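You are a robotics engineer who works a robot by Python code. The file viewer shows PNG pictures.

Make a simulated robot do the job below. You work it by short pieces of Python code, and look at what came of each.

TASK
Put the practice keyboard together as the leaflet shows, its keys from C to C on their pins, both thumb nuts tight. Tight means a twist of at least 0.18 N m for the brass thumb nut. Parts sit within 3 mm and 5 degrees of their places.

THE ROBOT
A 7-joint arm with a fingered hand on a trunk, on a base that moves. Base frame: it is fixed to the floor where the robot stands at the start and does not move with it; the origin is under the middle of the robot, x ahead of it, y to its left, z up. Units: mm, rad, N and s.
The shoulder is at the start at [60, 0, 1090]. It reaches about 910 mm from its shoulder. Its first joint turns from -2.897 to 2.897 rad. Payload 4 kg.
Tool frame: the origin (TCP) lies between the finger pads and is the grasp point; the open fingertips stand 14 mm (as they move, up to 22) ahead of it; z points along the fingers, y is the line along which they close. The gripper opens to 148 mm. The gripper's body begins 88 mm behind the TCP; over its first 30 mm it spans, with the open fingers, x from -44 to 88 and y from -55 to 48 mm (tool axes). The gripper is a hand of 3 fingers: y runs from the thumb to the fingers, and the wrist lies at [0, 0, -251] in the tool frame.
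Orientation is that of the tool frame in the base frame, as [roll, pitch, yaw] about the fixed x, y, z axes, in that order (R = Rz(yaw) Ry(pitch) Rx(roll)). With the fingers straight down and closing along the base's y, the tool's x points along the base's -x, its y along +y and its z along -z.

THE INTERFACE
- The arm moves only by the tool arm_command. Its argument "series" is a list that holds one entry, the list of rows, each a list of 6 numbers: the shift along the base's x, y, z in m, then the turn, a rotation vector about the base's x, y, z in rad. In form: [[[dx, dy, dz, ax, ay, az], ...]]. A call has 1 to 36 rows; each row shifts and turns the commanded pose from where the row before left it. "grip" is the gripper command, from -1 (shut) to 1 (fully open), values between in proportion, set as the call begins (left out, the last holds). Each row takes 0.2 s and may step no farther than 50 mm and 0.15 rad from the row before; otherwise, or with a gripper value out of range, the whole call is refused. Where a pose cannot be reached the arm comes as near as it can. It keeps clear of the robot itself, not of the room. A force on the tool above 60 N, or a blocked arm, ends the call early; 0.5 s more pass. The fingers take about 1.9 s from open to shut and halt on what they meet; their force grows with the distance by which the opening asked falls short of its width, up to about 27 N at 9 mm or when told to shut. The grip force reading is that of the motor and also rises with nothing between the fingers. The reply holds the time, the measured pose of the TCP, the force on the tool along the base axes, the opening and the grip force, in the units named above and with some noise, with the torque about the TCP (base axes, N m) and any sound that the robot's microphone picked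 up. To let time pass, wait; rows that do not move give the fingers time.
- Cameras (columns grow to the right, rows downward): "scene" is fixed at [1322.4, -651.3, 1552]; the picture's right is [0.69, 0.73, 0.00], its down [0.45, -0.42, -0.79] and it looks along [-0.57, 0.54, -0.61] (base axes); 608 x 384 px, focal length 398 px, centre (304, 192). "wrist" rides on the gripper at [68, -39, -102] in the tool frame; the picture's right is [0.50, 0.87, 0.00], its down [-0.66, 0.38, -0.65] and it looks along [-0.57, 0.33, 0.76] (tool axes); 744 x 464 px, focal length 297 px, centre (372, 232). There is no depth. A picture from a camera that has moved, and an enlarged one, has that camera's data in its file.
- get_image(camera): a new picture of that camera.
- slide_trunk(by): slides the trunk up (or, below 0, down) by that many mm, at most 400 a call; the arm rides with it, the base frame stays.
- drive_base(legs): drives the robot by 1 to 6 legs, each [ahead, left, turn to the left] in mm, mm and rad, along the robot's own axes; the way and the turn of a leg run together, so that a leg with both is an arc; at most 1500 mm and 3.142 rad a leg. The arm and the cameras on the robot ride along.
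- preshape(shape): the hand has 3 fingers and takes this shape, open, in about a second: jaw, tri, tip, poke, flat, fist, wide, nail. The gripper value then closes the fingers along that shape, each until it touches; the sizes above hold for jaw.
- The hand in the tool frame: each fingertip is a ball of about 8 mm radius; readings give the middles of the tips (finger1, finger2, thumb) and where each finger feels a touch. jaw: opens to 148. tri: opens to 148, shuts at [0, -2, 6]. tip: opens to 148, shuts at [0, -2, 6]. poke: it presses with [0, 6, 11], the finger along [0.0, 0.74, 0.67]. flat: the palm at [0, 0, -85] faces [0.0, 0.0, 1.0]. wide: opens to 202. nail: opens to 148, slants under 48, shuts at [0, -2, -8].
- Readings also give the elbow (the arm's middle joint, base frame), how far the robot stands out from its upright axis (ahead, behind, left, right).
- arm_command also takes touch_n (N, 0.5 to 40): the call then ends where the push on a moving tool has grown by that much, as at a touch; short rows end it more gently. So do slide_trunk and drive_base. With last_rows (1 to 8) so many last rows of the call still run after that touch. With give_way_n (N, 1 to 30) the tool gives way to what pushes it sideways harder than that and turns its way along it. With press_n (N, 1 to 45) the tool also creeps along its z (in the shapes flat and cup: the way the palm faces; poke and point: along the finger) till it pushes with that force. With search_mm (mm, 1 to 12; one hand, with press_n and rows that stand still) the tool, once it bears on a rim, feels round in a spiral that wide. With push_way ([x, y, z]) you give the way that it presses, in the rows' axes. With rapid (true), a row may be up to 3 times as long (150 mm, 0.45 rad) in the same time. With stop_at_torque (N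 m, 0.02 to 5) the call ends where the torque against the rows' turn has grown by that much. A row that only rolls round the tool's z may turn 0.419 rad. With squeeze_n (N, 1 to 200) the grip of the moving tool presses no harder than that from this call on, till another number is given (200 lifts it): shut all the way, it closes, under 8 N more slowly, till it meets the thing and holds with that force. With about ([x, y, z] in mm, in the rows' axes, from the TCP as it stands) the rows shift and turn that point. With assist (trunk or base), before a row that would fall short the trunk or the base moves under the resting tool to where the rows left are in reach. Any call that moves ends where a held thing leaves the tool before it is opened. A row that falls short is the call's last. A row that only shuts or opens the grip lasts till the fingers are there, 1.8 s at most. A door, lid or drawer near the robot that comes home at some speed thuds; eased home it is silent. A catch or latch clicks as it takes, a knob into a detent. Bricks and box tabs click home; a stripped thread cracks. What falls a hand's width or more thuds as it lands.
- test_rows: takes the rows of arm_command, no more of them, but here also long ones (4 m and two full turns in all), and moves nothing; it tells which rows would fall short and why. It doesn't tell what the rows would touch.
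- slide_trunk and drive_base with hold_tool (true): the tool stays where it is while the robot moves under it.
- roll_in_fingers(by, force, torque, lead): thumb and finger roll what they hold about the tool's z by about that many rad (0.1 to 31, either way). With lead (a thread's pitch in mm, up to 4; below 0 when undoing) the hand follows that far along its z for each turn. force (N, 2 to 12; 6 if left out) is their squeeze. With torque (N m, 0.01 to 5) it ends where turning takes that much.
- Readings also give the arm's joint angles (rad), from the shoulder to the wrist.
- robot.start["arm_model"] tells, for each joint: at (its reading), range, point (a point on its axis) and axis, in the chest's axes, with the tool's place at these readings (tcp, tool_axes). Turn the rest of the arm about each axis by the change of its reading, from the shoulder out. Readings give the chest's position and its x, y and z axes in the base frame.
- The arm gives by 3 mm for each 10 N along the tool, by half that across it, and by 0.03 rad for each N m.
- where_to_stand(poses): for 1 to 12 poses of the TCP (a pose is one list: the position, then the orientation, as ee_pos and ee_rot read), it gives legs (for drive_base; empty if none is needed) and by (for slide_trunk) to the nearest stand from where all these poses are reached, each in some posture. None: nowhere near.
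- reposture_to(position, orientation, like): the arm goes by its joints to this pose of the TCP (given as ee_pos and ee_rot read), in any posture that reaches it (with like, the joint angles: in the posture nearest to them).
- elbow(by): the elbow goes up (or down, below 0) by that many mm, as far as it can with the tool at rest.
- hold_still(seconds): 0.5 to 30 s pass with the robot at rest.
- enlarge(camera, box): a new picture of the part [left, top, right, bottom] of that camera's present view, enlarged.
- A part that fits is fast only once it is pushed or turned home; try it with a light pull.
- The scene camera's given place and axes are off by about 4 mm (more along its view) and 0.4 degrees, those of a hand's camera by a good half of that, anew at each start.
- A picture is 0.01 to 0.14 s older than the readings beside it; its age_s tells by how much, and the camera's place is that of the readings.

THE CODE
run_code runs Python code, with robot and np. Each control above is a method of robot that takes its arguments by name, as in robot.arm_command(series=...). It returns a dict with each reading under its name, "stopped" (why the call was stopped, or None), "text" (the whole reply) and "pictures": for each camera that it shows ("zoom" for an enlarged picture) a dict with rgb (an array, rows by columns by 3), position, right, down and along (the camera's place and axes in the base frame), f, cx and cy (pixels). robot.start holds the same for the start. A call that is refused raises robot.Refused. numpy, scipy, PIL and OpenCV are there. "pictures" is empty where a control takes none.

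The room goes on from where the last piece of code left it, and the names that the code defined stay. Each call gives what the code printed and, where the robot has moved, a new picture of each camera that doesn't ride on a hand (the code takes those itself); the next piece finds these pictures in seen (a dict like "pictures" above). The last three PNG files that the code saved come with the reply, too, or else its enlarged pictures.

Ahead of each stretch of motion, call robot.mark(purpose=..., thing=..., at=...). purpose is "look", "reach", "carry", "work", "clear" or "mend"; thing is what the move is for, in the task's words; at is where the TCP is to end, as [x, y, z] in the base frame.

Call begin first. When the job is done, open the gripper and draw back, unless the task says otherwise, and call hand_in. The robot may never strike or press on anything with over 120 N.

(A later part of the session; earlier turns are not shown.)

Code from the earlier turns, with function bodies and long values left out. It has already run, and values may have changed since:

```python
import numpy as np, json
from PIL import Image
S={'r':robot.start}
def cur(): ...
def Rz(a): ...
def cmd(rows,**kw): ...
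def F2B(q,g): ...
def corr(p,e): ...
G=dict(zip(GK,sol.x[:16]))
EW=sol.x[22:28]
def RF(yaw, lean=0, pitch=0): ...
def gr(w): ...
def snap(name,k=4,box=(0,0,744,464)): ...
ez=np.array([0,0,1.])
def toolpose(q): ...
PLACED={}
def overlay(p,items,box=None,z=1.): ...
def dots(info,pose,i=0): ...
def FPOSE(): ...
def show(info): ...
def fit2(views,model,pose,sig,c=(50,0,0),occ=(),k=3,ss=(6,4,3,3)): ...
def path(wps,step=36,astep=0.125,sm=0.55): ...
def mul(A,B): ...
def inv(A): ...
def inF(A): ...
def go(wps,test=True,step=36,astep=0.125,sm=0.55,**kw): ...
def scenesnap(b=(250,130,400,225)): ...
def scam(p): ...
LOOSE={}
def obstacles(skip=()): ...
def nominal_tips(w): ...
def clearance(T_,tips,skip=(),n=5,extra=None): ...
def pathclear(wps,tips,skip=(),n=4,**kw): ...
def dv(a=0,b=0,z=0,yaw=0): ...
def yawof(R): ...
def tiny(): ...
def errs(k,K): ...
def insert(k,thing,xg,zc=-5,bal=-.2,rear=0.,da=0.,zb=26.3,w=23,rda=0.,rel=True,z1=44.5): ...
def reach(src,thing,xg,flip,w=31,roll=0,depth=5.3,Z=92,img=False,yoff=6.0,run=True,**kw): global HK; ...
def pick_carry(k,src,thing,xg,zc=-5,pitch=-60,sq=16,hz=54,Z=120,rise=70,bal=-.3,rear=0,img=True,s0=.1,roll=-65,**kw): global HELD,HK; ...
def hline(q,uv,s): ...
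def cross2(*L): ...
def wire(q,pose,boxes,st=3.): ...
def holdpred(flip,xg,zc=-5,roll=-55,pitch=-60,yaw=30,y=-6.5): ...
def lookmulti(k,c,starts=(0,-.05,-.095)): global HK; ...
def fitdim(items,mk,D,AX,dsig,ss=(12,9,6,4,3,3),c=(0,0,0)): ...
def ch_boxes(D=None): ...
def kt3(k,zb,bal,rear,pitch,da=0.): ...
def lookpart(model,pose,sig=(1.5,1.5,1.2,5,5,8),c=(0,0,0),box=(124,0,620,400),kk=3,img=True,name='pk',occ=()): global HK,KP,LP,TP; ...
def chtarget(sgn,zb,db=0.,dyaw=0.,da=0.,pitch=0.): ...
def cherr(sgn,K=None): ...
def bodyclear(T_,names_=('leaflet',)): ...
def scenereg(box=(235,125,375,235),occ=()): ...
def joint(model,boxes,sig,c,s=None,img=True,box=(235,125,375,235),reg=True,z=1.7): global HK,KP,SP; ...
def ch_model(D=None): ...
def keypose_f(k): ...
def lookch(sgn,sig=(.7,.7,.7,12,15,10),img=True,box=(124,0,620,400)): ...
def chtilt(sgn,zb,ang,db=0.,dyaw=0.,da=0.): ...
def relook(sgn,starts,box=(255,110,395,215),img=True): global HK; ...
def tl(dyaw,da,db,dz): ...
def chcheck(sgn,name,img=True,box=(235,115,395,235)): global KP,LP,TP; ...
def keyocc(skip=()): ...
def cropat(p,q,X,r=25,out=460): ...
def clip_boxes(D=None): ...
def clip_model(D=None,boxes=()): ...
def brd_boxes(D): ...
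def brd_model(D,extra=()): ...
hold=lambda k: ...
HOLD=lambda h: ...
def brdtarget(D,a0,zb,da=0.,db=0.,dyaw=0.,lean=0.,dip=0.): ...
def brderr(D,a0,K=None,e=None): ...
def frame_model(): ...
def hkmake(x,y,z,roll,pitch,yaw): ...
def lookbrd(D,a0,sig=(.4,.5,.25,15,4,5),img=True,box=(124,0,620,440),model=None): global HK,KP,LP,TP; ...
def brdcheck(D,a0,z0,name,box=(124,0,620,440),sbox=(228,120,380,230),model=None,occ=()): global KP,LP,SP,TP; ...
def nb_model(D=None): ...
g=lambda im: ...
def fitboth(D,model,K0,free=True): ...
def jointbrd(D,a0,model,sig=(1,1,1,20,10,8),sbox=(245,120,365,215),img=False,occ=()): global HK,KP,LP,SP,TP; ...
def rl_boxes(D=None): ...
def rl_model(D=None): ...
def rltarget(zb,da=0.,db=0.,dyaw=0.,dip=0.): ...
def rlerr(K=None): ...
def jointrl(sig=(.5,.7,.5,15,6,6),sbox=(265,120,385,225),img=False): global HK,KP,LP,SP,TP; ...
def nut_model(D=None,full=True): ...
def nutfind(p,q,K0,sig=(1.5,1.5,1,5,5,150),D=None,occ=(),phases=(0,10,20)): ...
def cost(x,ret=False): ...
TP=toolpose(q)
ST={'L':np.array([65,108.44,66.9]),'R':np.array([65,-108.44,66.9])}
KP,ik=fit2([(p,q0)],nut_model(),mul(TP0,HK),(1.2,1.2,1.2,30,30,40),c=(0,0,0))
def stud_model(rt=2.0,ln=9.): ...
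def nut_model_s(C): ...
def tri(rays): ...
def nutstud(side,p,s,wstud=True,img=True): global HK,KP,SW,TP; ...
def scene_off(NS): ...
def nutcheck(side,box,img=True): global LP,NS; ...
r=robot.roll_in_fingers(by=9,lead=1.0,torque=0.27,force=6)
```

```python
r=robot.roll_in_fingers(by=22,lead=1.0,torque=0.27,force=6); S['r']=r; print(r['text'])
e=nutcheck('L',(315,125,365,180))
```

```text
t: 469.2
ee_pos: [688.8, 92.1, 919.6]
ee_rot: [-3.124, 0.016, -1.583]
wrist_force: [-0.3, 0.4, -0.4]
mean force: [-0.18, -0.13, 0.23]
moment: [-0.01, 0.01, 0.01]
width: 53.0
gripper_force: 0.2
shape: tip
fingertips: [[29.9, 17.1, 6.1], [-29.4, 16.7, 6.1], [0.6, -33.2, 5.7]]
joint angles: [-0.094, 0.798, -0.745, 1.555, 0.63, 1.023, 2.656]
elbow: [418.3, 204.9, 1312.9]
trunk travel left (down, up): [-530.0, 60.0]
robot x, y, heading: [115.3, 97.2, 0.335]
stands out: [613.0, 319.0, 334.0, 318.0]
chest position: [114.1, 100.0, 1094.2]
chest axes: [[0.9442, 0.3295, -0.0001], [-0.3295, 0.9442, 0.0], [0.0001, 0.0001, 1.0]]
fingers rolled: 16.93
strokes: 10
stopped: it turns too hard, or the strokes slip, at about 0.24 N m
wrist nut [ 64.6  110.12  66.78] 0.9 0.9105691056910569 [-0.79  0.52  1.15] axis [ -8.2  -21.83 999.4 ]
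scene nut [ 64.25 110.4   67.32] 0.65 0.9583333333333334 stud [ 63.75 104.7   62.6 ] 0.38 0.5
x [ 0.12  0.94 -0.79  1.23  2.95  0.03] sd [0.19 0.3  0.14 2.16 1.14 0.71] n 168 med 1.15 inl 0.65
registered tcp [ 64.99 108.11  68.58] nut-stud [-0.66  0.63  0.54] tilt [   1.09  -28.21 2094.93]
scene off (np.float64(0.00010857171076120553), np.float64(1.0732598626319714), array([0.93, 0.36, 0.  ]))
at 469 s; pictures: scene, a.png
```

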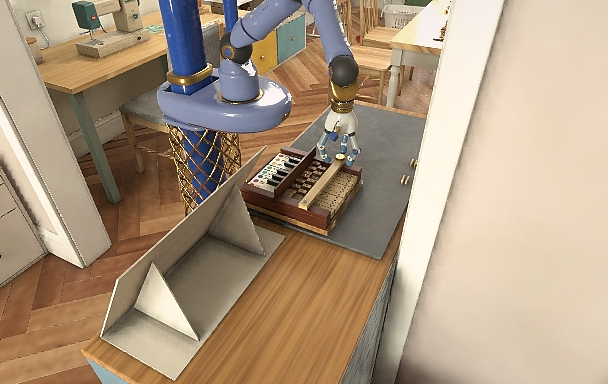

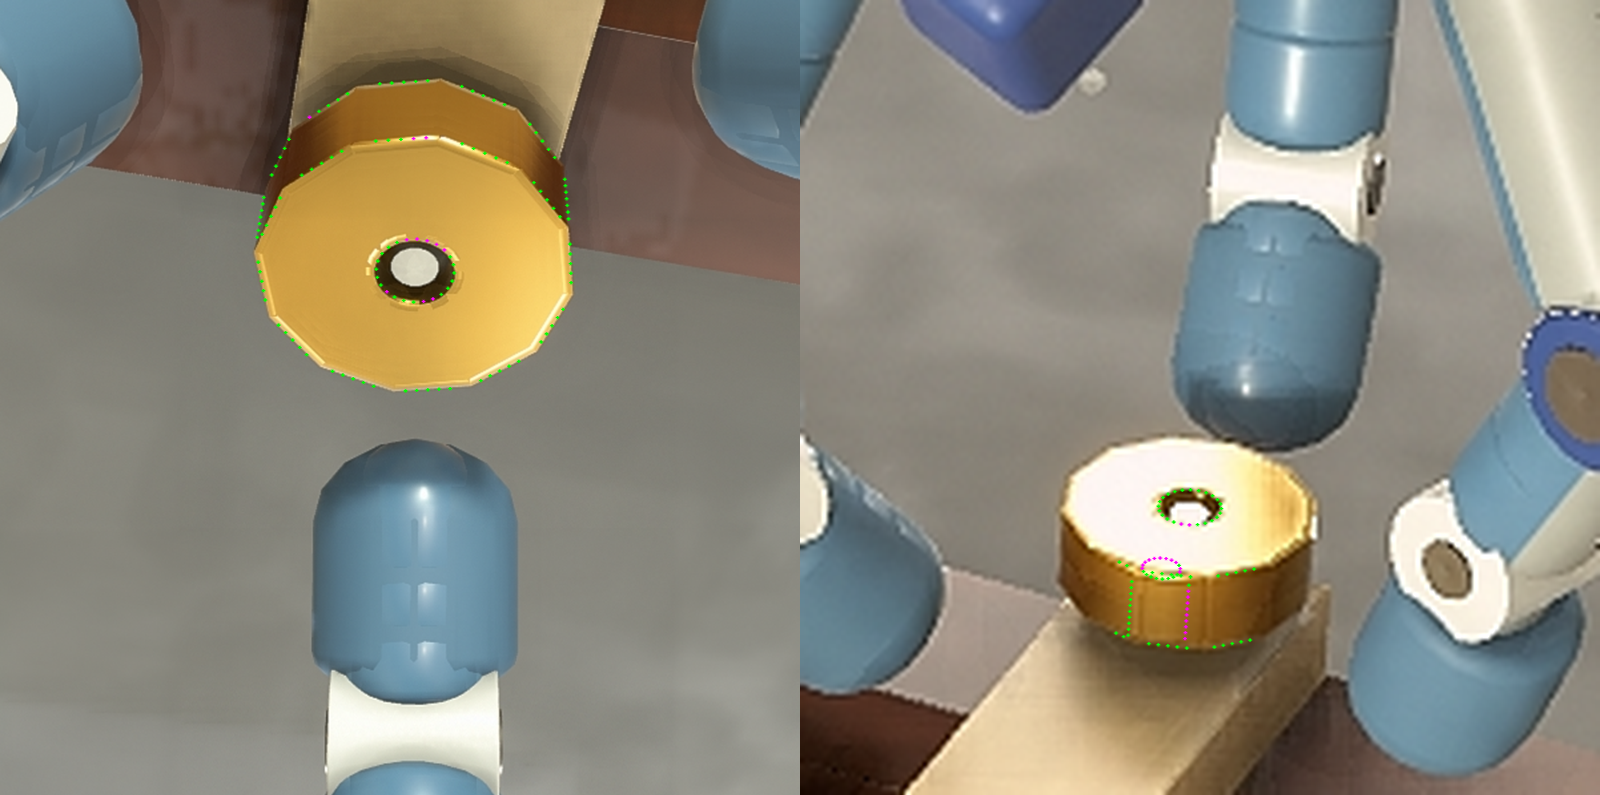

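```python
A=cur(); print(yawof(A[1]), TP[0]-A[0])
Rt=RF(-195); d=KP[0]-Rt@np.array([-.3,.3,0])+ez*3.0-TP[0]; print(d)
robot.mark(purpose='work',thing='brass thumb nut',at=[float(x) for x in A[0]+d])
wps=[A,(A[0]+d+ez*.5,RF(-275)),(A[0]+d,Rt)]
r=go(wps,astep=.14,grip=gr(40))
p=snap('n',4,(186,90,558,322)); q=corr(p,EW); p['q']=q; LP=p; TP=toolpose(q)
KP,ik=nutfind(p,q,KP,sig=(1.5,1.5,1.2,5,5,100))
print(show(ik),ik['sc'],inF(KP),inF(TP)[0]); HK=mul(inv(TP),KP); print(HK[0])
Image.fromarray(overlay(p,dots(ik,KP),None,.8)).save('a.png')
```

```text
70.21593680210972 [ 0.74  0.38 -1.54]
[-0.22  1.14  1.85]
t 472.2 pos [689.0, 92.5, 920.1] rot [3.138, 0.0, 0.077] F [0.0, -0.1, 0.3] M [0.02, -0.01, 0.02] w 39.9 gf 0.1 stop None
   rows 13 joints [0.117, 0.705, -0.391, 1.541, 0.302, 0.955, 1.23]
x [-0.87  0.99  1.08  1.12  1.4  30.24] sd [ 0.06  0.2   0.26  4.57  4.64 24.72] n 123 med 0.55 inl 0.89 0.8935952149168649 (array([ 64.17, 108.85,  67.82]), array([   3.73,  -25.92, 2125.17])) [ 64.75 110.61  69.96]
[-0.12  1.84  2.15]
at 472 s; pictures: scene, a.png
```

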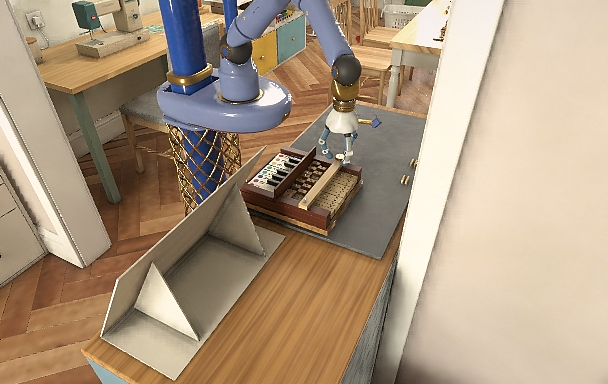

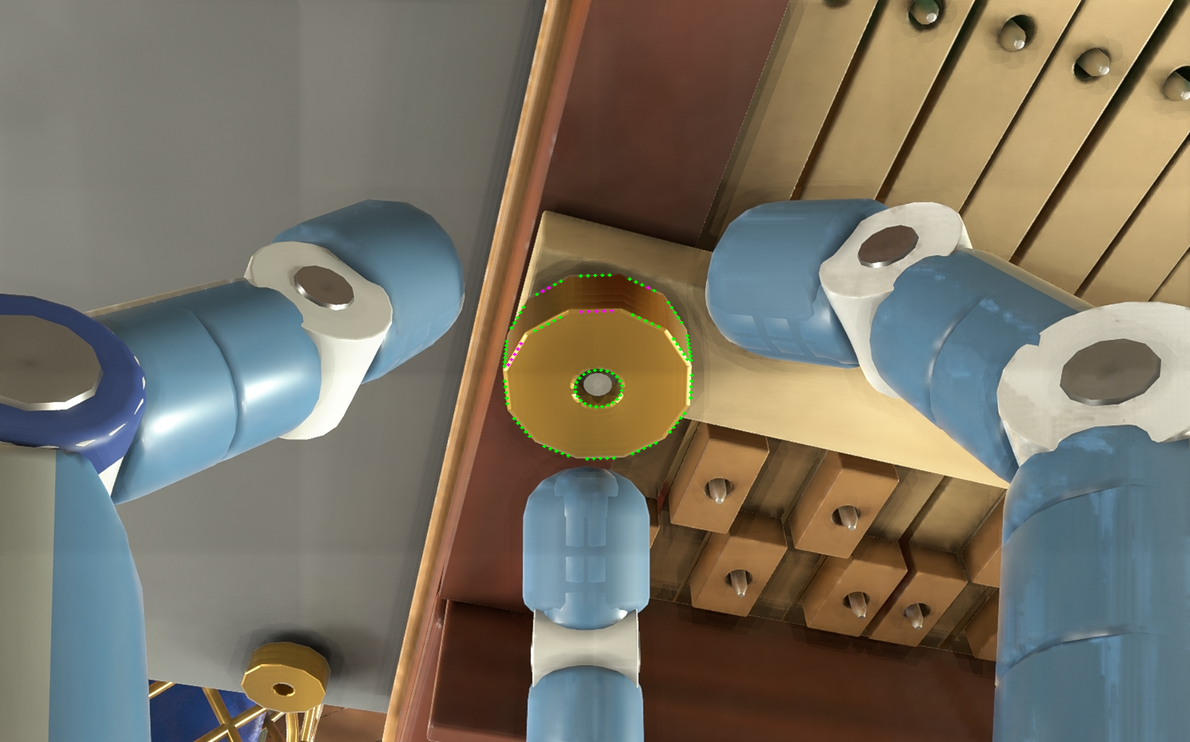

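```python
r=cmd([dv(-.3,-.9,.7)]+[dv()]*7,grip=-1,squeeze_n=18); print(r['text'][:520])
p=snap('n',4,(186,90,558,322)); q=corr(p,EW); p['q']=q; LP=p; TP=toolpose(q)
KP,ik=fit2([(p,q)],nut_model(),KP,(1.2,1.2,1.2,3,3,30),c=(0,0,0))
print(show(ik),ik['sc'],inF(KP),inF(TP)[0]); HK=mul(inv(TP),KP); print(HK[0]); K_before=KP
Image.fromarray(overlay(p,dots(ik,KP),None,.8)).save('a.png')
```

```text
t 473.8 pos [689.1, 92.7, 921.9] rot [3.138, -0.002, 0.073] F [1.1, 0.9, 0.2] M [0.0, 0.0, -0.02] w 20.9 gf 12.8 stop None
t: 473.8
ee_pos: [689.1, 92.7, 921.9]
ee_rot: [3.138, -0.002, 0.073]
wrist_force: [1.1, 0.9, 0.2]
mean force: [0.14, 0.3, 0.45]
moment: [0.0, 0.0, -0.02]
width: 20.9
gripper_force: 12.8
shape: tip
fingertips: [[15.6, 10.8, 5.3], [-14.6, 9.0, 5.1], [0.6, -16.7, 5.7]]
touch: [[12.9, 6.1, 5.7], [-10.7, 6.0, 4.9], [-0.1, -11.1, 5.6]]
joint angles: [0.12, 0.705, -0.391, 1.541, 0.304, 0.956, 1.23]
elbow: [408.7, 158.2, 1333.4]
joints allow a turn about the tool's z of: [2.269, -5.061]
trunk travel left (down, up): [-530.
x [ 0.52  0.71  1.13  0.36  0.43 -2.12] sd [ 0.08  0.22  0.32  2.94  2.94 22.04] n 72 med 0.34 inl 0.94 0.8900244197347402 (array([ 63.28, 108.89,  68.95]), array([   3.51,  -25.27, 2123.06])) [ 63.15 109.54  71.23]
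[0.3  0.58 2.28]
at 474 s; pictures: scene, a.png
```

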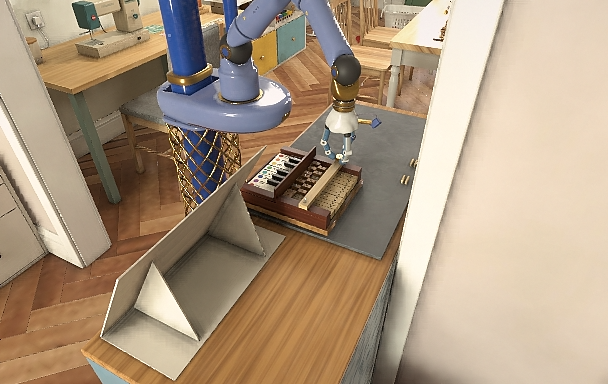

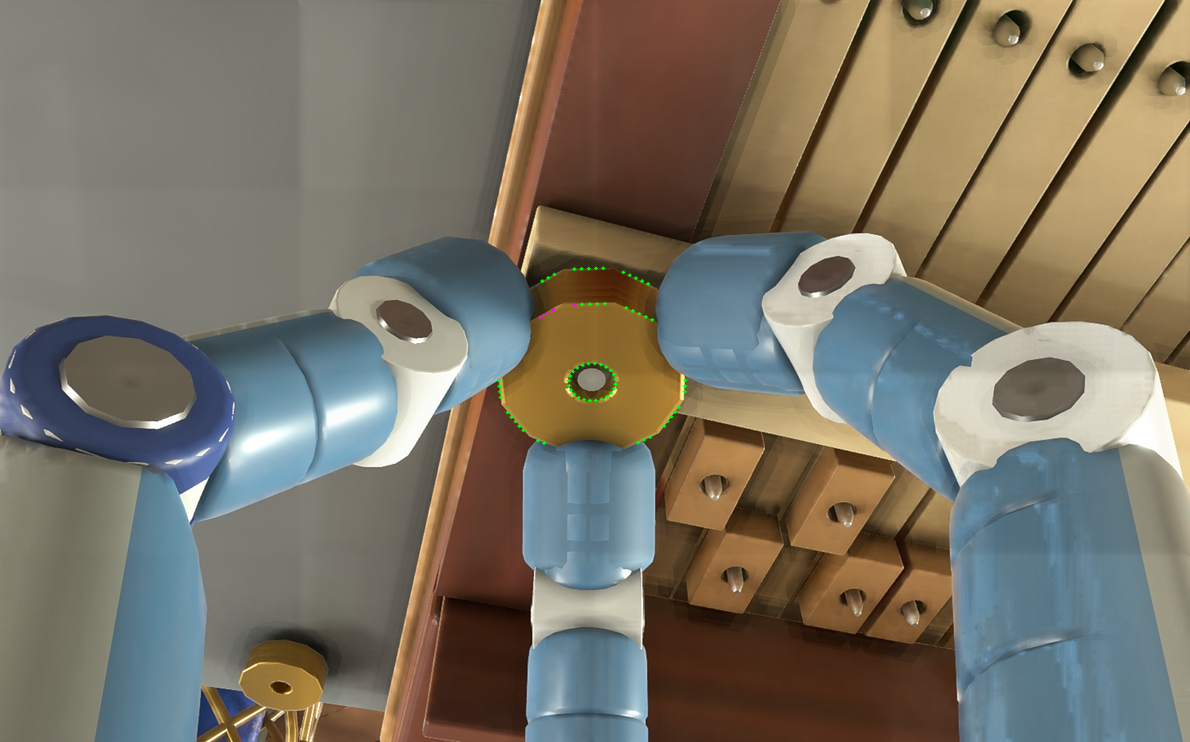

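```python
y0=yawof(cur()[1])
r=cmd([dv(0,0,0,-2.0)]*16,stop_at_torque=0.26); print(r['text'][:700]); print('turned',yawof(cur()[1])-y0)
p=snap('n',4,(186,90,558,322)); q=corr(p,EW); p['q']=q; LP=p; TP=toolpose(q)
KP,ik=nutfind(p,q,KP,sig=(1.2,1.2,1.2,3,3,100),phases=(0,-10,-20))
print(show(ik),ik['sc'],inF(KP),inF(TP)[0]); HK=mul(inv(TP),KP); print(HK[0])
Image.fromarray(overlay(p,dots(ik,KP),None,.8)).save('a.png')
```

```text
t 478.7 pos [687.5, 96.5, 921.8] rot [-3.139, 0.003, -0.479] F [-3.7, 6.3, 0.1] M [0.02, 0.0, 0.21] w 20.7 gf 17.8 stop None
t: 478.7
ee_pos: [687.5, 96.5, 921.8]
ee_rot: [-3.139, 0.003, -0.479]
wrist_force: [-3.7, 6.3, 0.1]
moment: [0.02, 0.0, 0.21]
width: 20.7
gripper_force: 17.8
shape: tip
fingertips: [[19.5, 7.4, 6.6], [-14.6, 7.2, 4.5], [0.3, -15.2, 5.4]]
touch: [[15.1, 5.8, 5.7], [-10.2, 5.1, 3.8], [2.2, -9.9, 4.8]]
joint angles: [0.037, 0.731, -0.515, 1.539, 0.408, 0.981, 1.712]
elbow: [413.9, 174.7, 1322.1]
joints allow a turn about the tool's z of: [1.571, -5.585]
trunk travel left (down, up): [-530.0, 60.0]
robot x, y, heading: [115.3, 97.3, 0.335]
stands out: [647.0, 319.0, 335.0, 318.0]
chest position: [112.6, 100.4, 1094.8]
chest axes: [[0.9441, 0.3296, 0.0], [-0.3296, 0.9441, -0.0007], [-0.0003, 0.00
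turned -31.627270291221436
x [ -0.96  -1.55   0.1    0.49   0.23 -36.59] sd [ 0.18  0.2   0.37  2.93  2.97 33.92] n 67 med 0.54 inl 0.97 0.8899520929829656 (array([ 65.11, 108.88,  69.06]), array([   4.  ,  -24.38, 2086.48])) [ 65.72 112.56  71.73]
[2.25 2.97 2.68]
at 479 s; pictures: scene, a.png
```

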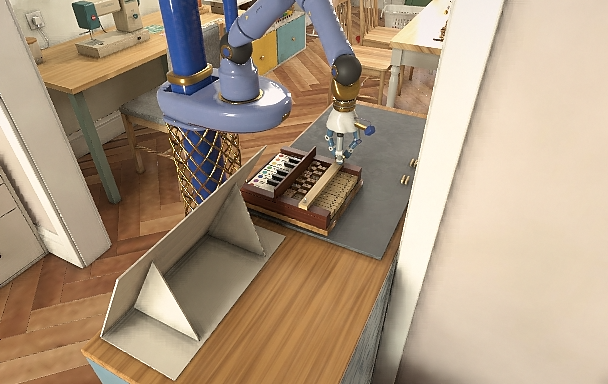

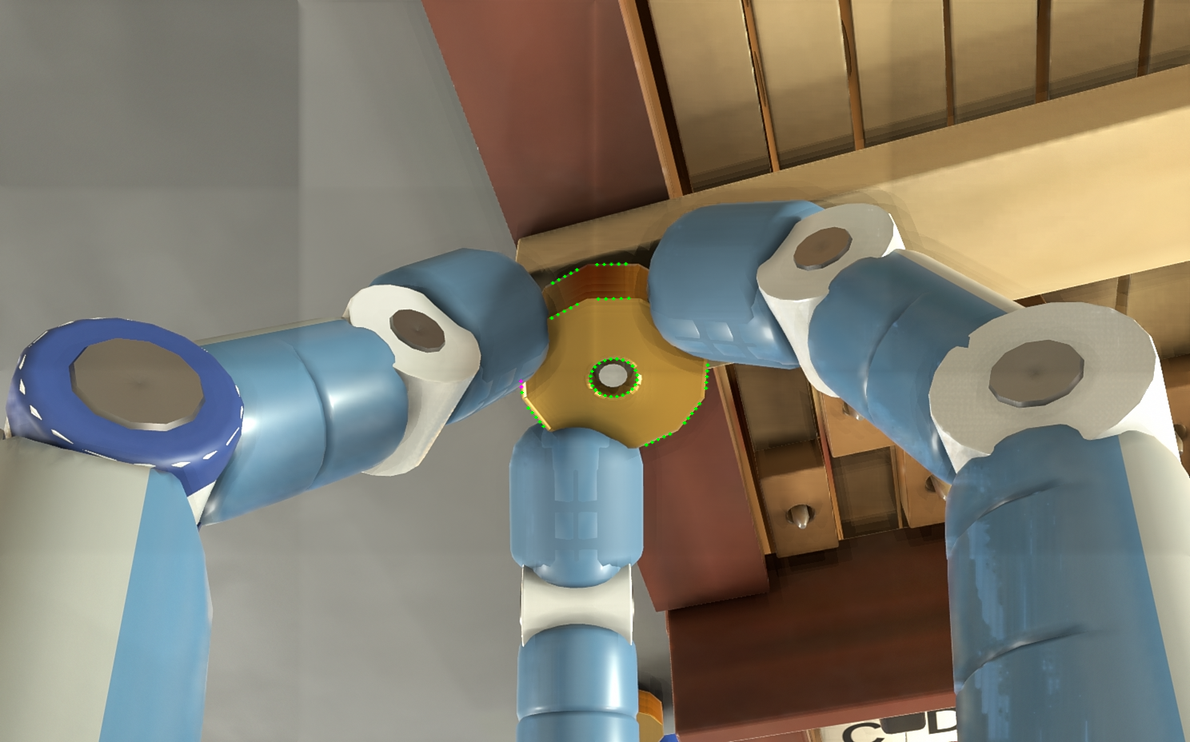

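```python
g=robot.get_image(camera='scene'); print([k for k in g])
Ms=[];Fs=[]
if 'moment' in g:
    for i in range(12):
        g=robot.get_image(camera='scene'); Ms.append(g['moment']); Fs.append(g['wrist_force'])
else:
    for i in range(4):
        g=robot.hold_still(seconds=0.5); Ms.append(g['moment']); Fs.append(g['wrist_force']); S['r']=g
print(np.array(Ms),np.mean(Ms,0),np.mean(Fs,0)); print(g['text'][:500])
s=scenesnap((315,135,365,180)); qs=scam(s)
im,bx=cropat(s,qs,F2B(ST['L'],G),45,900); Image.fromarray(im).save('b.png')
```

```text
['stopped', 'text', 'taken', 'pictures']
[[-0.01  0.01  0.18]
 [ 0.01  0.02  0.19]
 [-0.01  0.04  0.22]
 [ 0.    0.04  0.22]] [-0.    0.03  0.2 ] [-3.75  7.   -0.17]
t: 480.7
ee_pos: [687.8, 96.5, 922.0]
ee_rot: [-3.139, 0.003, -0.479]
wrist_force: [-3.5, 6.6, -0.6]
mean force: [-3.5, 6.93, 0.39]
moment: [0.0, 0.04, 0.22]
width: 20.2
gripper_force: 18.2
shape: tip
fingertips: [[18.5, 8.5, 5.9], [-15.0, 7.4, 4.5], [0.3, -15.2, 5.4]]
touch: [[14.8, 6.3, 6.3], [-10.1, 4.6, 4.9], [2.4, -9.3, 5.8]]
joint angles: [0.038, 0.731, -0.515, 1.538, 0.41, 0.983, 1.712]
elbow: [413.0, 177.7, 1324.1]
trunk travel left (down, up): [-530.0, 60.0]
robot x, y, heading: [115.3,
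at 481 s; pictures: scene, b.png
```

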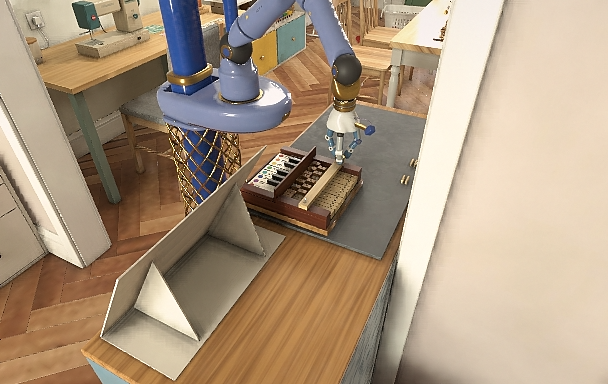

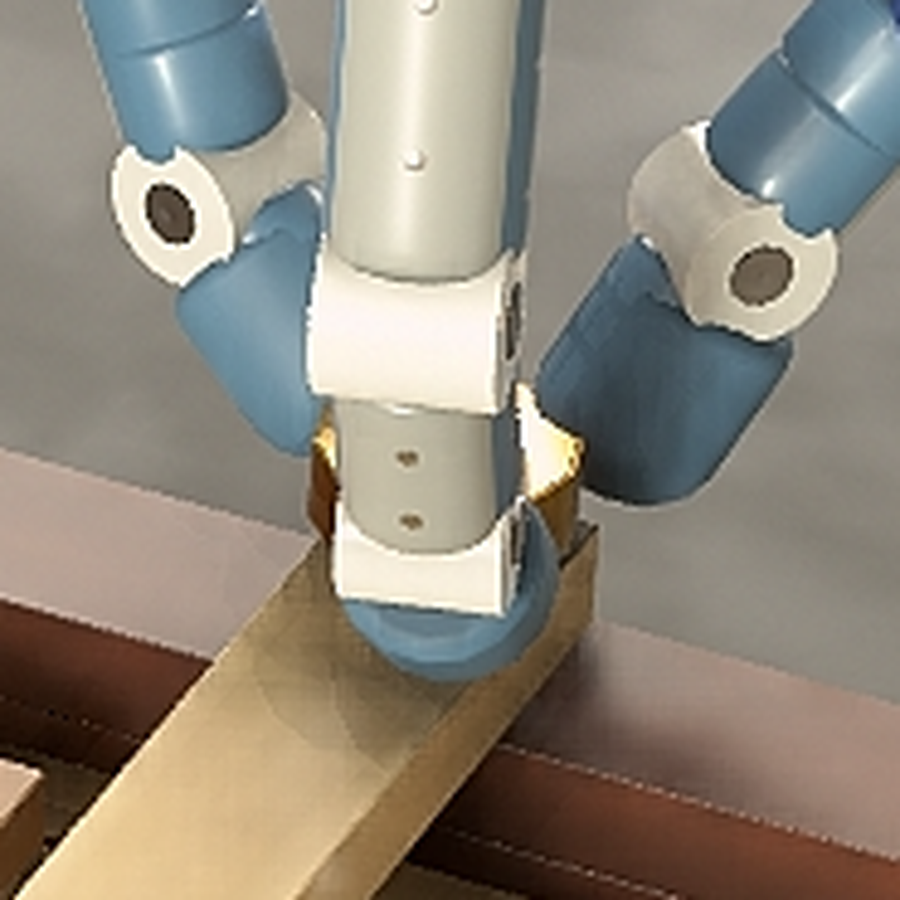

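```python
y0=yawof(cur()[1])
r=cmd([dv(-.2,.7,0),dv(-.1,.6,0),dv(),dv(),dv()],grip=-1,squeeze_n=27); print(r['fingertips'],r.get('touch'))
r=cmd([dv(0,0,0,-1.5)]*8,stop_at_torque=0.08); print(r['text'][:480]); print('turned',yawof(cur()[1])-y0)
p=snap('n',4,(186,90,558,322)); q=corr(p,EW); p['q']=q; LP=p; TP=toolpose(q)
KP,ik=nutfind(p,q,KP,sig=(1.2,1.2,1.2,3,3,100),phases=(0,-10,-20))
print(show(ik),ik['sc'],inF(KP),inF(TP)[0]); HK=mul(inv(TP),KP); print(HK[0])
Image.fromarray(overlay(p,dots(ik,KP),None,.8)).save('a.png')
```

```text
t 482.2 pos [687.8, 96.7, 921.8] rot [-3.139, 0.001, -0.477] F [-1.8, 6.5, 0.7] M [-0.01, 0.04, 0.23] w 19.8 gf 26.8 stop None
[[18.5, 8.5, 5.9], [-13.3, 7.5, 3.9], [0.7, -13.8, 5.2]] [[14.6, 7.6, 5.8], [-9.5, 4.7, 3.7], [1.8, -9.9, 5.6]]
t 485.4 pos [689.0, 96.5, 921.7] rot [3.141, -0.001, -0.657] F [1.2, 3.2, 0.3] M [-0.04, -0.02, 0.23] w 20.5 gf 26.3 stop stopped in row 8: the torque grew by the amount asked; the commanded pose is now the measured one
t: 485.4
ee_pos: [689.0, 96.5, 921.7]
ee_rot: [3.141, -0.001, -0.657]
wrist_force: [1.2, 3.2, 0.3]
moment: [-0.04, -0.02, 0.23]
width: 20.5
gripper_force: 26.3
shape: tip
fingertips: [[19.6, 9.0, 6.2], [-14.4, 7.6, 3.8], [0.7, -13.8, 5.2]]
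touch: [[15.0, 7.0, 5.8], [-9.6, 5.7, 4.2], [1.4, -9.7, 4.7]]
joint angles: [0.01, 0.74, -0.553, 1.539, 0.443, 0.988, 1.869]
elbow: [413.6, 182.0, 1323.9]
joints allow a turn about the tool's z of: [1.396, -5.934]
trunk travel left (down, u
turned -10.198648753328655
x [ 0.18  1.04 -0.43  0.07  0.21  3.62] sd [ 0.16  0.2   0.37  2.93  2.97 32.52] n 67 med 0.24 inl 0.90 0.9139196240512864 (array([ 64.07, 108.71,  68.62]), array([   5.73,  -23.01, 1915.57])) [ 65.52 112.93  70.62]
[2.72 3.53 2.  ]
at 485 s; pictures: scene, a.png
```

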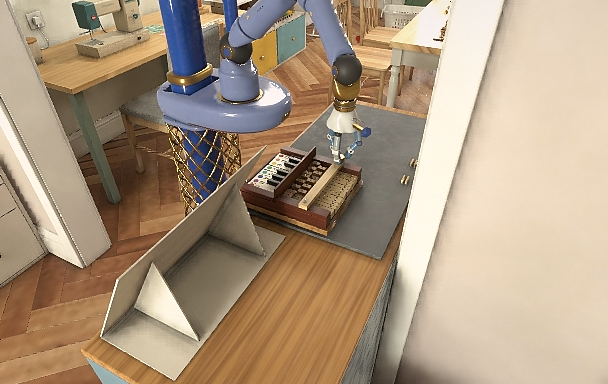

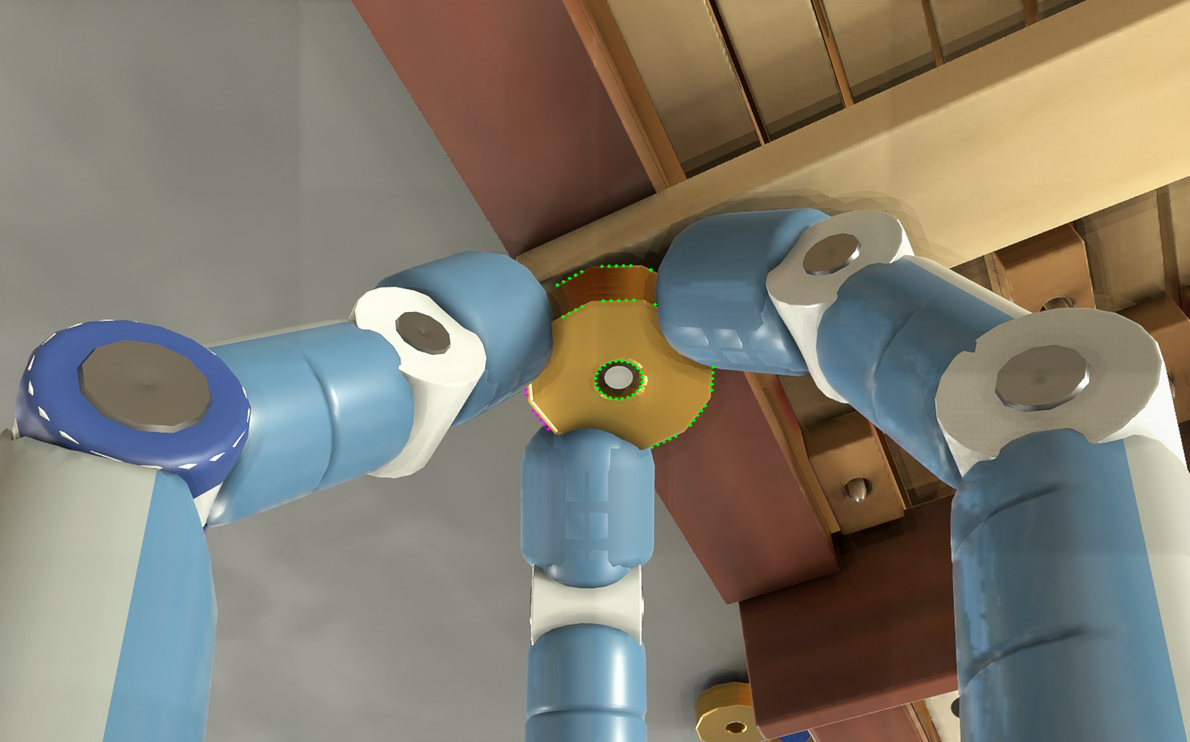

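```python
PLACED['nutL']=[(65.4-13.5,65.4+13.5,108.4-13.5,108.4+13.5,59,68)]
LOOSE.pop('nut2',None)
p=snap('n1',4,(330,230,520,400)); q=corr(p,EW); p['q']=q
N1=LOOSE['nut1'][0][0]
K1,i1=nutfind(p,q,(N1,Rz(G['yaw'])),sig=(2.5,2.5,.7,3,3,150),occ=[(FPOSE(),PLACED['cheekL'])]); print(show(i1),i1['sc'],inF(K1))
Image.fromarray(overlay(p,dots(i1,K1),None,1.3)).save('a.png')
for yw in range(-260,-19,10):
    T_=(F2B([-135.1,160.1,-4.5],G),RF(yw)); print(yw,clearance(T_,nominal_tips(40),skip=('nut1','mat'),n=2),bodyclear(T_,('cheekL','nameP')).min().round(1))
print([o[0] for o in obstacles()][-30:])
```

```text
x [ -1.54  -0.94   0.22   0.06   0.3  -18.16] sd [ 0.81  0.46  0.6   2.97  2.94 79.58] n 98 med 0.74 inl 0.80 0.5678039142190346 (array([-136.47,  158.87,   -7.18]), array([  0.03,   0.31, 156.37]))
-260 [('board/f1', -4.9), ('mat/f1', 2.0)] 31.8
-250 [('board/f1', -6.1), ('mat/f1', 2.0)] 28.6
-240 [('cheekL/f1', -7.4), ('board/f1', -6.6)] 26.6
-230 [('cheekL/f1', -13.0), ('board/f1', -6.1)] 26.1
-220 [('cheekL/f1', -13.0), ('board/f1', -4.9)] 26.1
-210 [('cheekL/f1', -13.0), ('board/f1', -2.7)] 26.1
-200 [('cheekL/f1', -13.0), ('board/f1', 0.4)] 26.2
-190 [('cheekL/f1', -9.2), ('mat/f1', 2.0)] 27.1
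-180 [('cheekL/f1', -1.3), ('mat/f1', 2.0)] 28.9
-170 [('mat/f1', 2.0), ('cheekL/f1', 7.5)] 31.9
-160 [('mat/f1', 2.0), ('board/f2', 2.9)] 31.9
-150 [('board/f2', -2.4), ('mat/f1', 2.0)] 31.9
-140 [('board/f2', -4.9), ('mat/f1', 2.0)] 31.1
-130 [('board/f2', -6.1), ('mat/f1', 2.0)] 28.1
-120 [('cheekL/f2', -7.4), ('board/f2', -6.6)] 26.4
-110 [('cheekL/f2', -13.0), ('board/f2', -6.1)] 26.1
-100 [('cheekL/f2', -13.0), ('board/f2', -4.9)] 26.1
-90 [('cheekL/f2', -13.0), ('board/f2', -2.7)] 26.1
-80 [('cheekL/f2', -13.0), ('board/f2', 0.4)] 26.3
-70 [('cheekL/f2', -9.2), ('mat/f1', 2.0)] 27.3
-60 [('cheekL/f2', -1.3), ('mat/f1', 2.0)] 29.4
-50 [('mat/f1', 2.0), ('cheekL/f2', 7.5)] 31.9
-40 [('mat/f1', 2.0), ('board/th', 2.9)] 31.9
-30 [('board/th', -2.4), ('mat/f1', 2.0)] 31.9
-20 [('board/th', -4.9), ('mat/f1', 2.0)] 31.2
['cheekL', 'slipP', 'nameP', 'railP', 'nutL', 'nut1', 'leaflet', 'leaflet', 'leaflet', 'leaflet', 'leaflet', 'leaflet', 'leaflet', 'leaflet', 'leaflet', 'leaflet', 'leaflet', 'leaflet', 'leaflet', 'leaflet', 'leaflet', 'holdS', 'holdS', 'holdS', 'holdS', 'holdN', 'holdN', 'holdN', 'holdN', 'mat']
at 485 s; pictures: a.png
```

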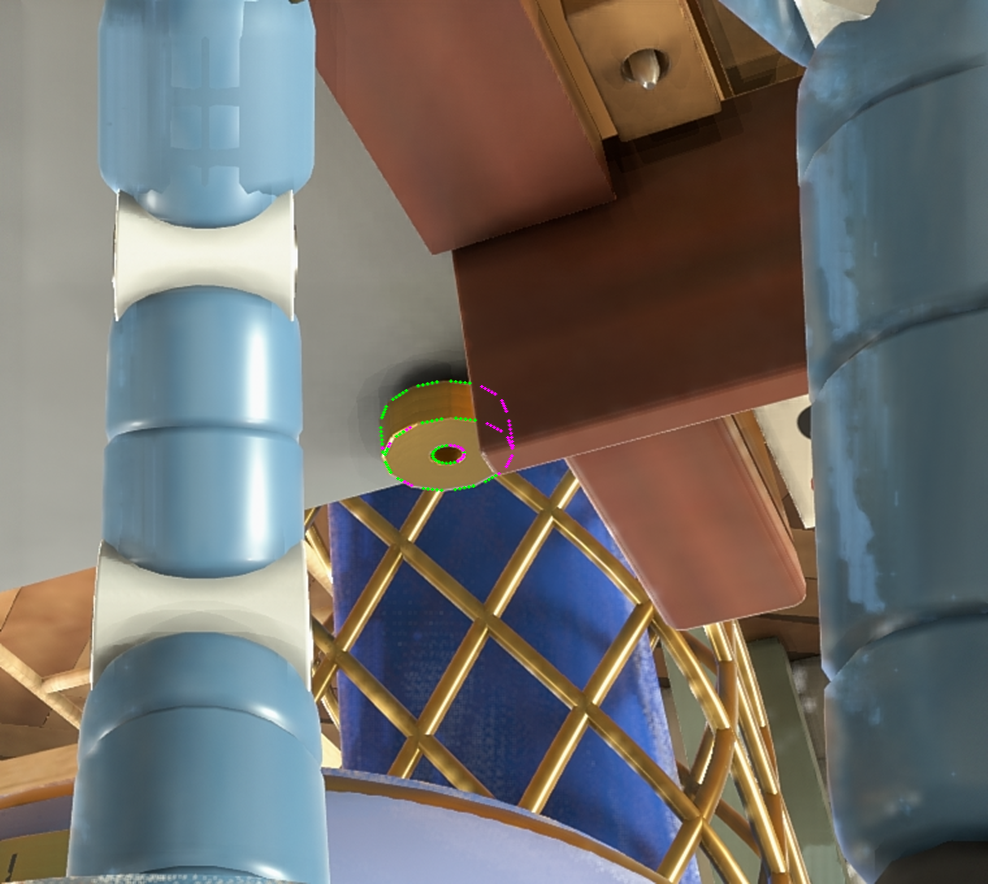

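```python
N1=F2B([-136,159.6,-7.4],G); LOOSE['nut1']=((N1,K1[1]),LOOSE['nut1'][1])
for yw in(-170,-167,-164,-161,-158):
    T_=(N1+ez*3,RF(yw)); print(yw,clearance(T_,nominal_tips(37),skip=('nut1',),n=4))
YW=-164
A=cur(); B=(N1+ez*36,RF(YW))
wps=[A,(A[0]+ez*22,A[1],14),(F2B([20,150,108],G),RF(-215)),(F2B([-95,172,100],G),RF(-175)),(F2B([-136,162,70],G),RF(YW)),(B[0],B[1],20)]
print(pathclear(wps,nominal_tips(44),skip=('nutL','stud')), pathclear(wps[1:],nominal_tips(44)))
rows=path(wps); print(len(rows),robot.test_rows(series=[rows])['text'])
```

```text
-170 [('mat/f1', 2.1), ('cheekL/f1', 7.1), ('board/f2', 8.9), ('dowel/f1', 22.3)]
-167 [('mat/f1', 2.1), ('board/f2', 7.2), ('cheekL/f1', 9.9), ('dowel/f1', 24.6)]
-164 [('mat/f1', 2.1), ('board/f2', 5.5), ('cheekL/f1', 12.7), ('dowel/f1', 27.0)]
-161 [('mat/f1', 2.1), ('board/f2', 3.9), ('cheekL/f1', 15.5), ('clip/f2', 26.6)]
-158 [('mat/f1', 2.1), ('board/f2', 2.2), ('cheekL/f1', 18.3), ('clip/f2', 24.4)]
[('railP/f1', 4.9), ('cheekL/f2', 17.6), ('board/f2', 19.1), ('cheekL/f1', 19.4)] [('nutL/f1', 14.4), ('board/f2', 19.1), ('cheekL/f1', 19.4), ('stud/f1', 19.5)]
15 every row is in reach
fingertips at the last pose, as now bent (base frame): [[504.0, 77.0, 872.0], [476.0, 59.0, 875.0], [475.0, 85.0, 874.0]]
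at 485 s; pictures: scene
```

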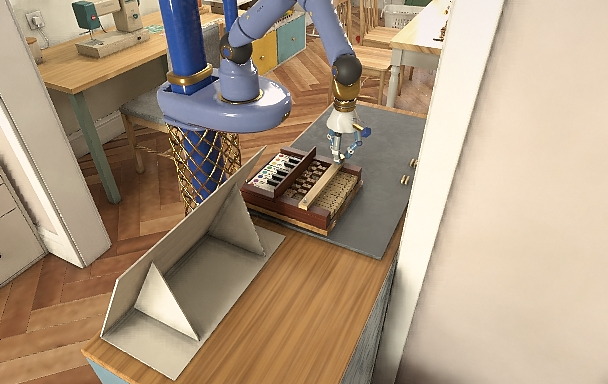

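```python
robot.mark(purpose='clear',thing='brass thumb nut',at=[float(x) for x in A[0]+ez*22])
r=cmd([dv()]*2,grip=gr(42),squeeze_n=8)
robot.mark(purpose='reach',thing='second brass thumb nut',at=[float(x) for x in N1+ez*2.8])
A=cur(); wps[0]=A; wps[1]=(A[0]+ez*22,A[1],14)
r=go(wps)
p=snap('n1h',4,(186,60,558,292)); q=corr(p,EW); p['q']=q; LP=p; TP=toolpose(q)
KP,ik=nutfind(p,q,(N1,Rz(G['yaw'])),sig=(2,2,1,5,5,150))
print(show(ik),ik['sc'],inF(KP),inF(TP)[0]); HK=mul(inv(TP),KP); print(HK[0])
Image.fromarray(overlay(p,dots(ik,KP),None,.8)).save('a.png')
```

```text
t 486.9 pos [689.6, 94.8, 920.0] rot [-3.139, 0.003, -0.663] F [-0.4, -0.1, 0.4] M [-0.01, -0.01, 0.03] w 43.0 gf 0.1 stop None
t 490.4 pos [482.3, 75.2, 878.7] rot [3.138, -0.001, 0.611] F [0.0, 0.7, -0.6] M [-0.02, 0.0, 0.01] w 43.1 gf 0.0 stop None
   rows 15 joints [0.147, 0.332, -0.361, 2.372, 0.255, 0.468, 0.578]
x [ -0.07   0.15   0.34  -0.33  -0.96 -71.16] sd [ 0.15  0.11  0.34  4.66  4.68 23.15] n 123 med 0.21 inl 0.99 0.9012119261739658 (array([-136.1 ,  159.73,   -7.06]), array([ -0.25,  -0.98, 103.38])) [-136.83  161.01   29.44]
[ 0.3   1.24 36.51]
at 490 s; pictures: scene, a.png
```

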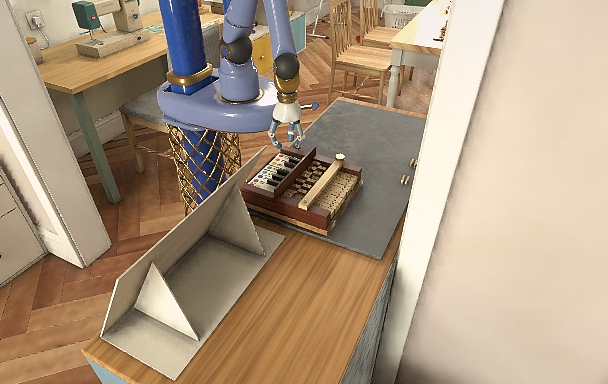

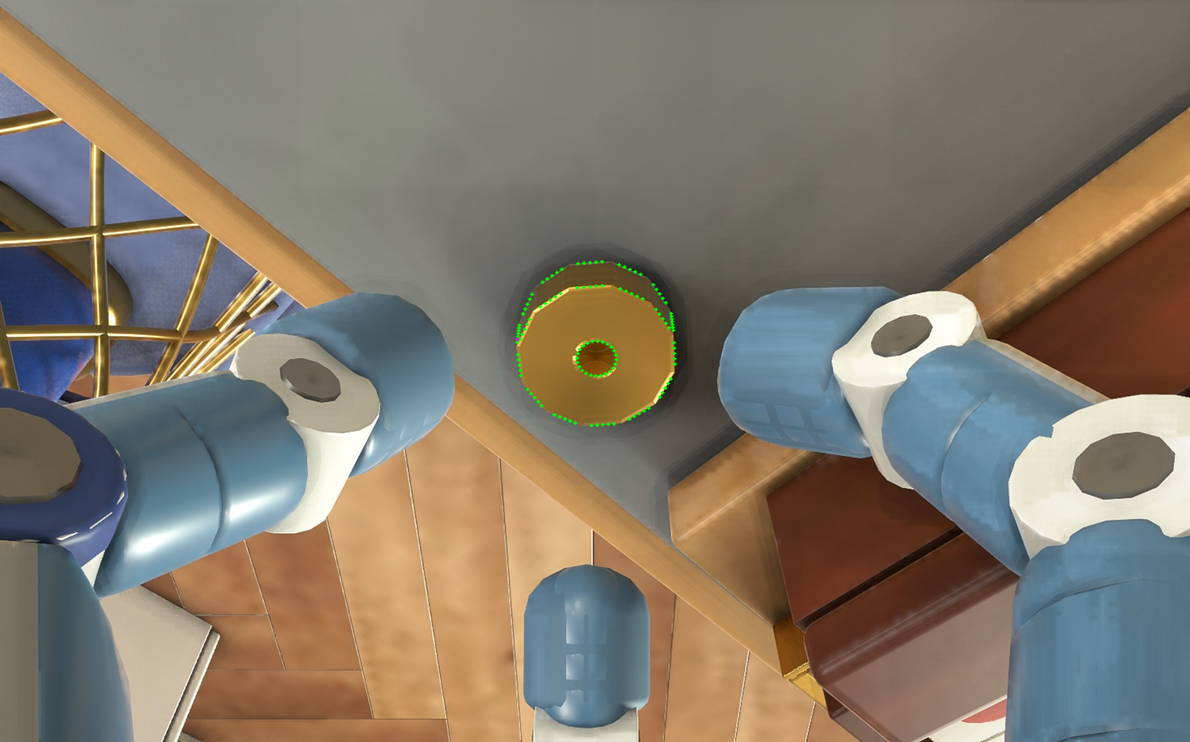

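```python
KN=KP
Rt=RF(-162.5); tgt=KN[0]-Rt@np.array([-.3,.2,0])+ez*2.6
A=cur(); d=tgt-TP[0]; print(d)
rows=path([A,(A[0]+d*[1,1,0]+ez*d[2]*.6,Rt,14),(A[0]+d,Rt,7)])
r=cmd(rows,touch_n=4,grip=gr(37)); print(r['fingertips'],r.get('touch'))
p=snap('n1g',4,(186,90,558,322)); q=corr(p,EW); p['q']=q; LP=p; TP=toolpose(q)
KP,ik=fit2([(p,q)],nut_model(),KN,(1.2,1.2,1.2,5,5,30),c=(0,0,0))
print(show(ik),ik['sc'],inF(KP),inF(TP)[0]); HK=mul(inv(TP),KP); print(HK[0])
Image.fromarray(overlay(p,dots(ik,KP),None,.8)).save('a.png')
```

```text
[  1.23  -0.63 -33.91]
t 492.2 pos [484.5, 75.1, 845.6] rot [3.141, 0.002, 0.639] F [0.6, -0.2, 0.1] M [0.0, -0.02, 0.0] w 37.5 gf 0.0 stop None
[[22.3, 13.5, 6.2], [-23.2, 12.9, 5.2], [0.0, -27.6, 6.0]] None
x [-0.28  0.33 -0.45  0.11 -0.45 -3.14] sd [ 0.12  0.11  0.23  4.51  4.47 16.76] n 123 med 0.14 inl 0.97 0.9296603242868821 (array([-136.41,  160.03,   -7.51]), array([ -0.11,  -1.42, 100.23])) [-135.18  160.19   -4.98]
[-1.22 -0.21  2.53]
at 492 s; pictures: scene, a.png
```

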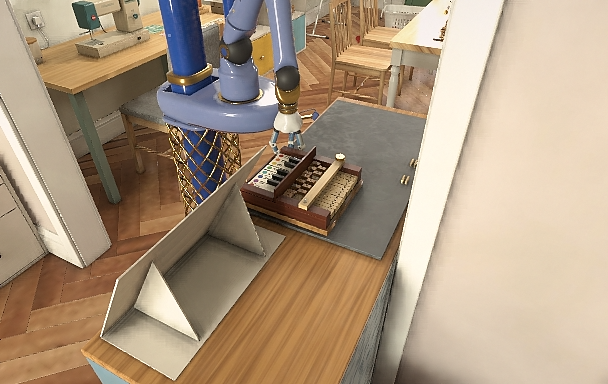

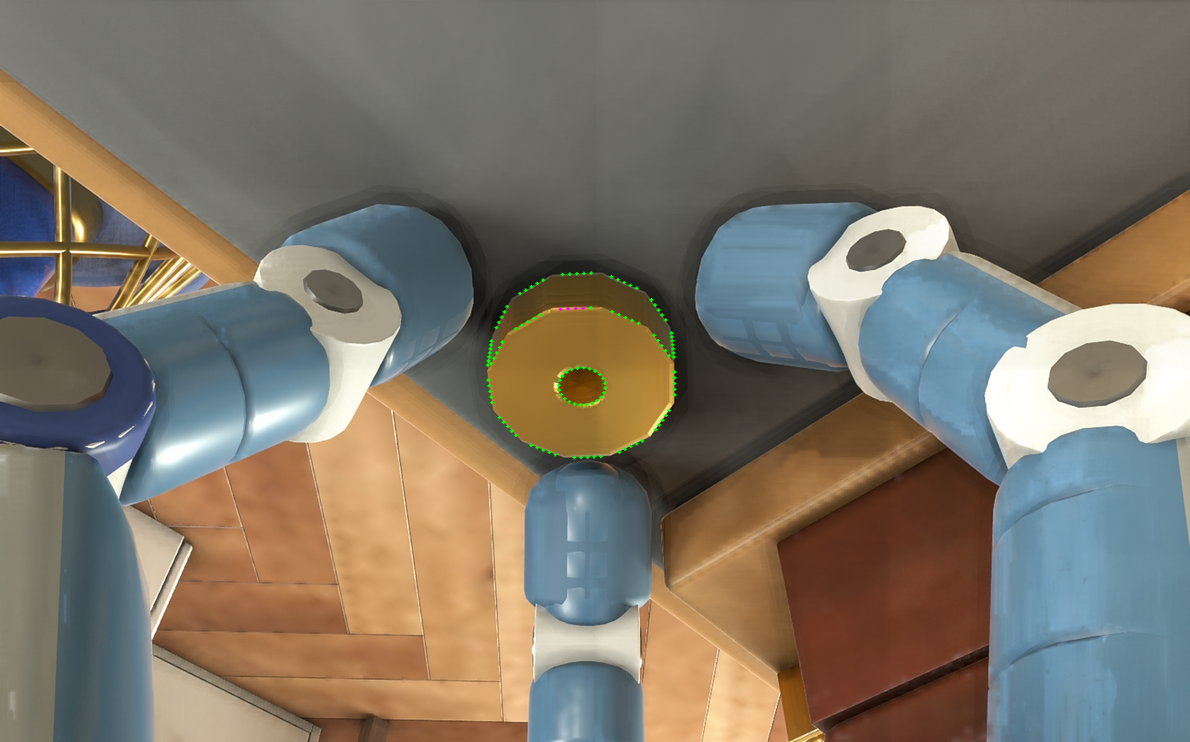

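```python
r=cmd([dv()]*4,grip=-1,squeeze_n=10); print(r['fingertips'],r.get('touch'))
p=snap('n1c',4,(186,90,558,322)); q=corr(p,EW); p['q']=q; LP=p; TP=toolpose(q)
KP,ik=fit2([(p,q)],nut_model(),KP,(1.2,1.2,1.2,20,20,40),c=(0,0,0))
print(show(ik),ik['sc'],inF(KP),inF(TP)[0]); HK=mul(inv(TP),KP); print(HK[0],HK[1][:,2])
Image.fromarray(overlay(p,dots(ik,KP),None,.8)).save('a.png')
ST['R']=np.array([65.05,-109.05,66.9])
A=cur(); Rt=RF(-153)
hov=F2B(ST['R']+[0,0,45],G)-Rt@np.r_[HK[0][:2],0]
wps=[A,(A[0]+ez*30,A[1],16),(F2B([-135,160,85],G),A[1]),(F2B([-90,105,122],G),RF(-160)),(F2B([35,-65,124],G),Rt),(hov,Rt,22)]
print(pathclear(wps,r['fingertips'],skip=('nut1',),n=6)); print(robot.test_rows(series=[path(wps)])['text'])
for yw in range(-300,-20,20):
    T_=(F2B(ST['R']+[0,0,4],G),RF(yw)); print(yw,bodyclear(T_).min().round(1),clearance(T_,nominal_tips(55),n=3))
```

```text
t 494.0 pos [484.4, 75.3, 845.8] rot [3.141, 0.0, 0.639] F [-0.2, 0.9, -0.1] M [0.03, 0.02, -0.02] w 22.1 gf 7.6 stop None
[[16.3, 9.1, 5.6], [-17.0, 9.7, 5.0], [0.5, -18.3, 5.6]] [[11.4, 7.0, 5.6], [-12.2, 8.0, 4.4], [0.3, -11.6, 6.1]]
x [  0.68  -0.78   0.47  -4.54   0.16 -14.45] sd [ 0.17  0.15  0.32 12.13 11.43 24.85] n 76 med 0.27 inl 0.92 0.9082435716652664 (array([-135.66,  159.32,   -7.04]), array([-4.65, -1.49, 85.78])) [-135.22  160.39   -4.79]
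[-0.74  0.89  2.25] [-0. -0. -1.]
[('mat/th', 5.1), ('board/f2', 7.3), ('cheekL/f1', 15.6), ('cheekL/f2', 20.8), ('clip/f2', 29.5), ('slipP/f2', 30.1)]
every row is in reach
fingertips at the last pose, as now bent (base frame): [[778.0, -108.0, 957.0], [756.0, -132.0, 958.0], [747.0, -100.0, 957.0]]
-300 14.7 [('railP/f2', 1.8), ('cheekR/f1', 14.7), ('stud/f1', 23.8)]
-280 37.6 [('railP/f2', 1.8), ('cheekR/th', 13.9), ('stud/f2', 23.3)]
-260 42.8 [('railP/f2', 6.5), ('cheekR/th', 13.9), ('stud/f2', 23.0)]
-240 42.8 [('railP/f2', 13.1), ('cheekR/f2', 14.4), ('stud/f2', 23.3)]
-220 42.8 [('railP/th', 6.6), ('cheekR/f2', 13.9), ('stud/th', 23.0)]
-200 42.8 [('railP/th', 1.8), ('cheekR/f2', 13.9), ('stud/th', 23.3)]
-180 42.8 [('railP/th', 1.8), ('cheekR/f2', 14.7), ('stud/f2', 23.8)]
-160 42.8 [('railP/th', 1.8), ('cheekR/f1', 13.9), ('stud/th', 23.3)]
-140 42.8 [('railP/th', 6.5), ('cheekR/f1', 13.9), ('stud/th', 23.0)]
-120 42.8 [('railP/th', 13.1), ('cheekR/f1', 14.4), ('stud/th', 23.3)]
-100 42.8 [('railP/f1', 6.6), ('cheekR/th', 13.9), ('stud/f1', 23.0)]
-80 42.8 [('railP/f1', 1.8), ('cheekR/th', 13.9), ('stud/f1', 23.3)]
-60 42.8 [('railP/f1', 1.8), ('cheekR/f2', 14.7), ('stud/th', 23.8)]
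-40 42.8 [('railP/f1', 1.8), ('cheekR/f2', 13.9), ('stud/f1', 23.3)]
at 494 s; pictures: scene, a.png
```

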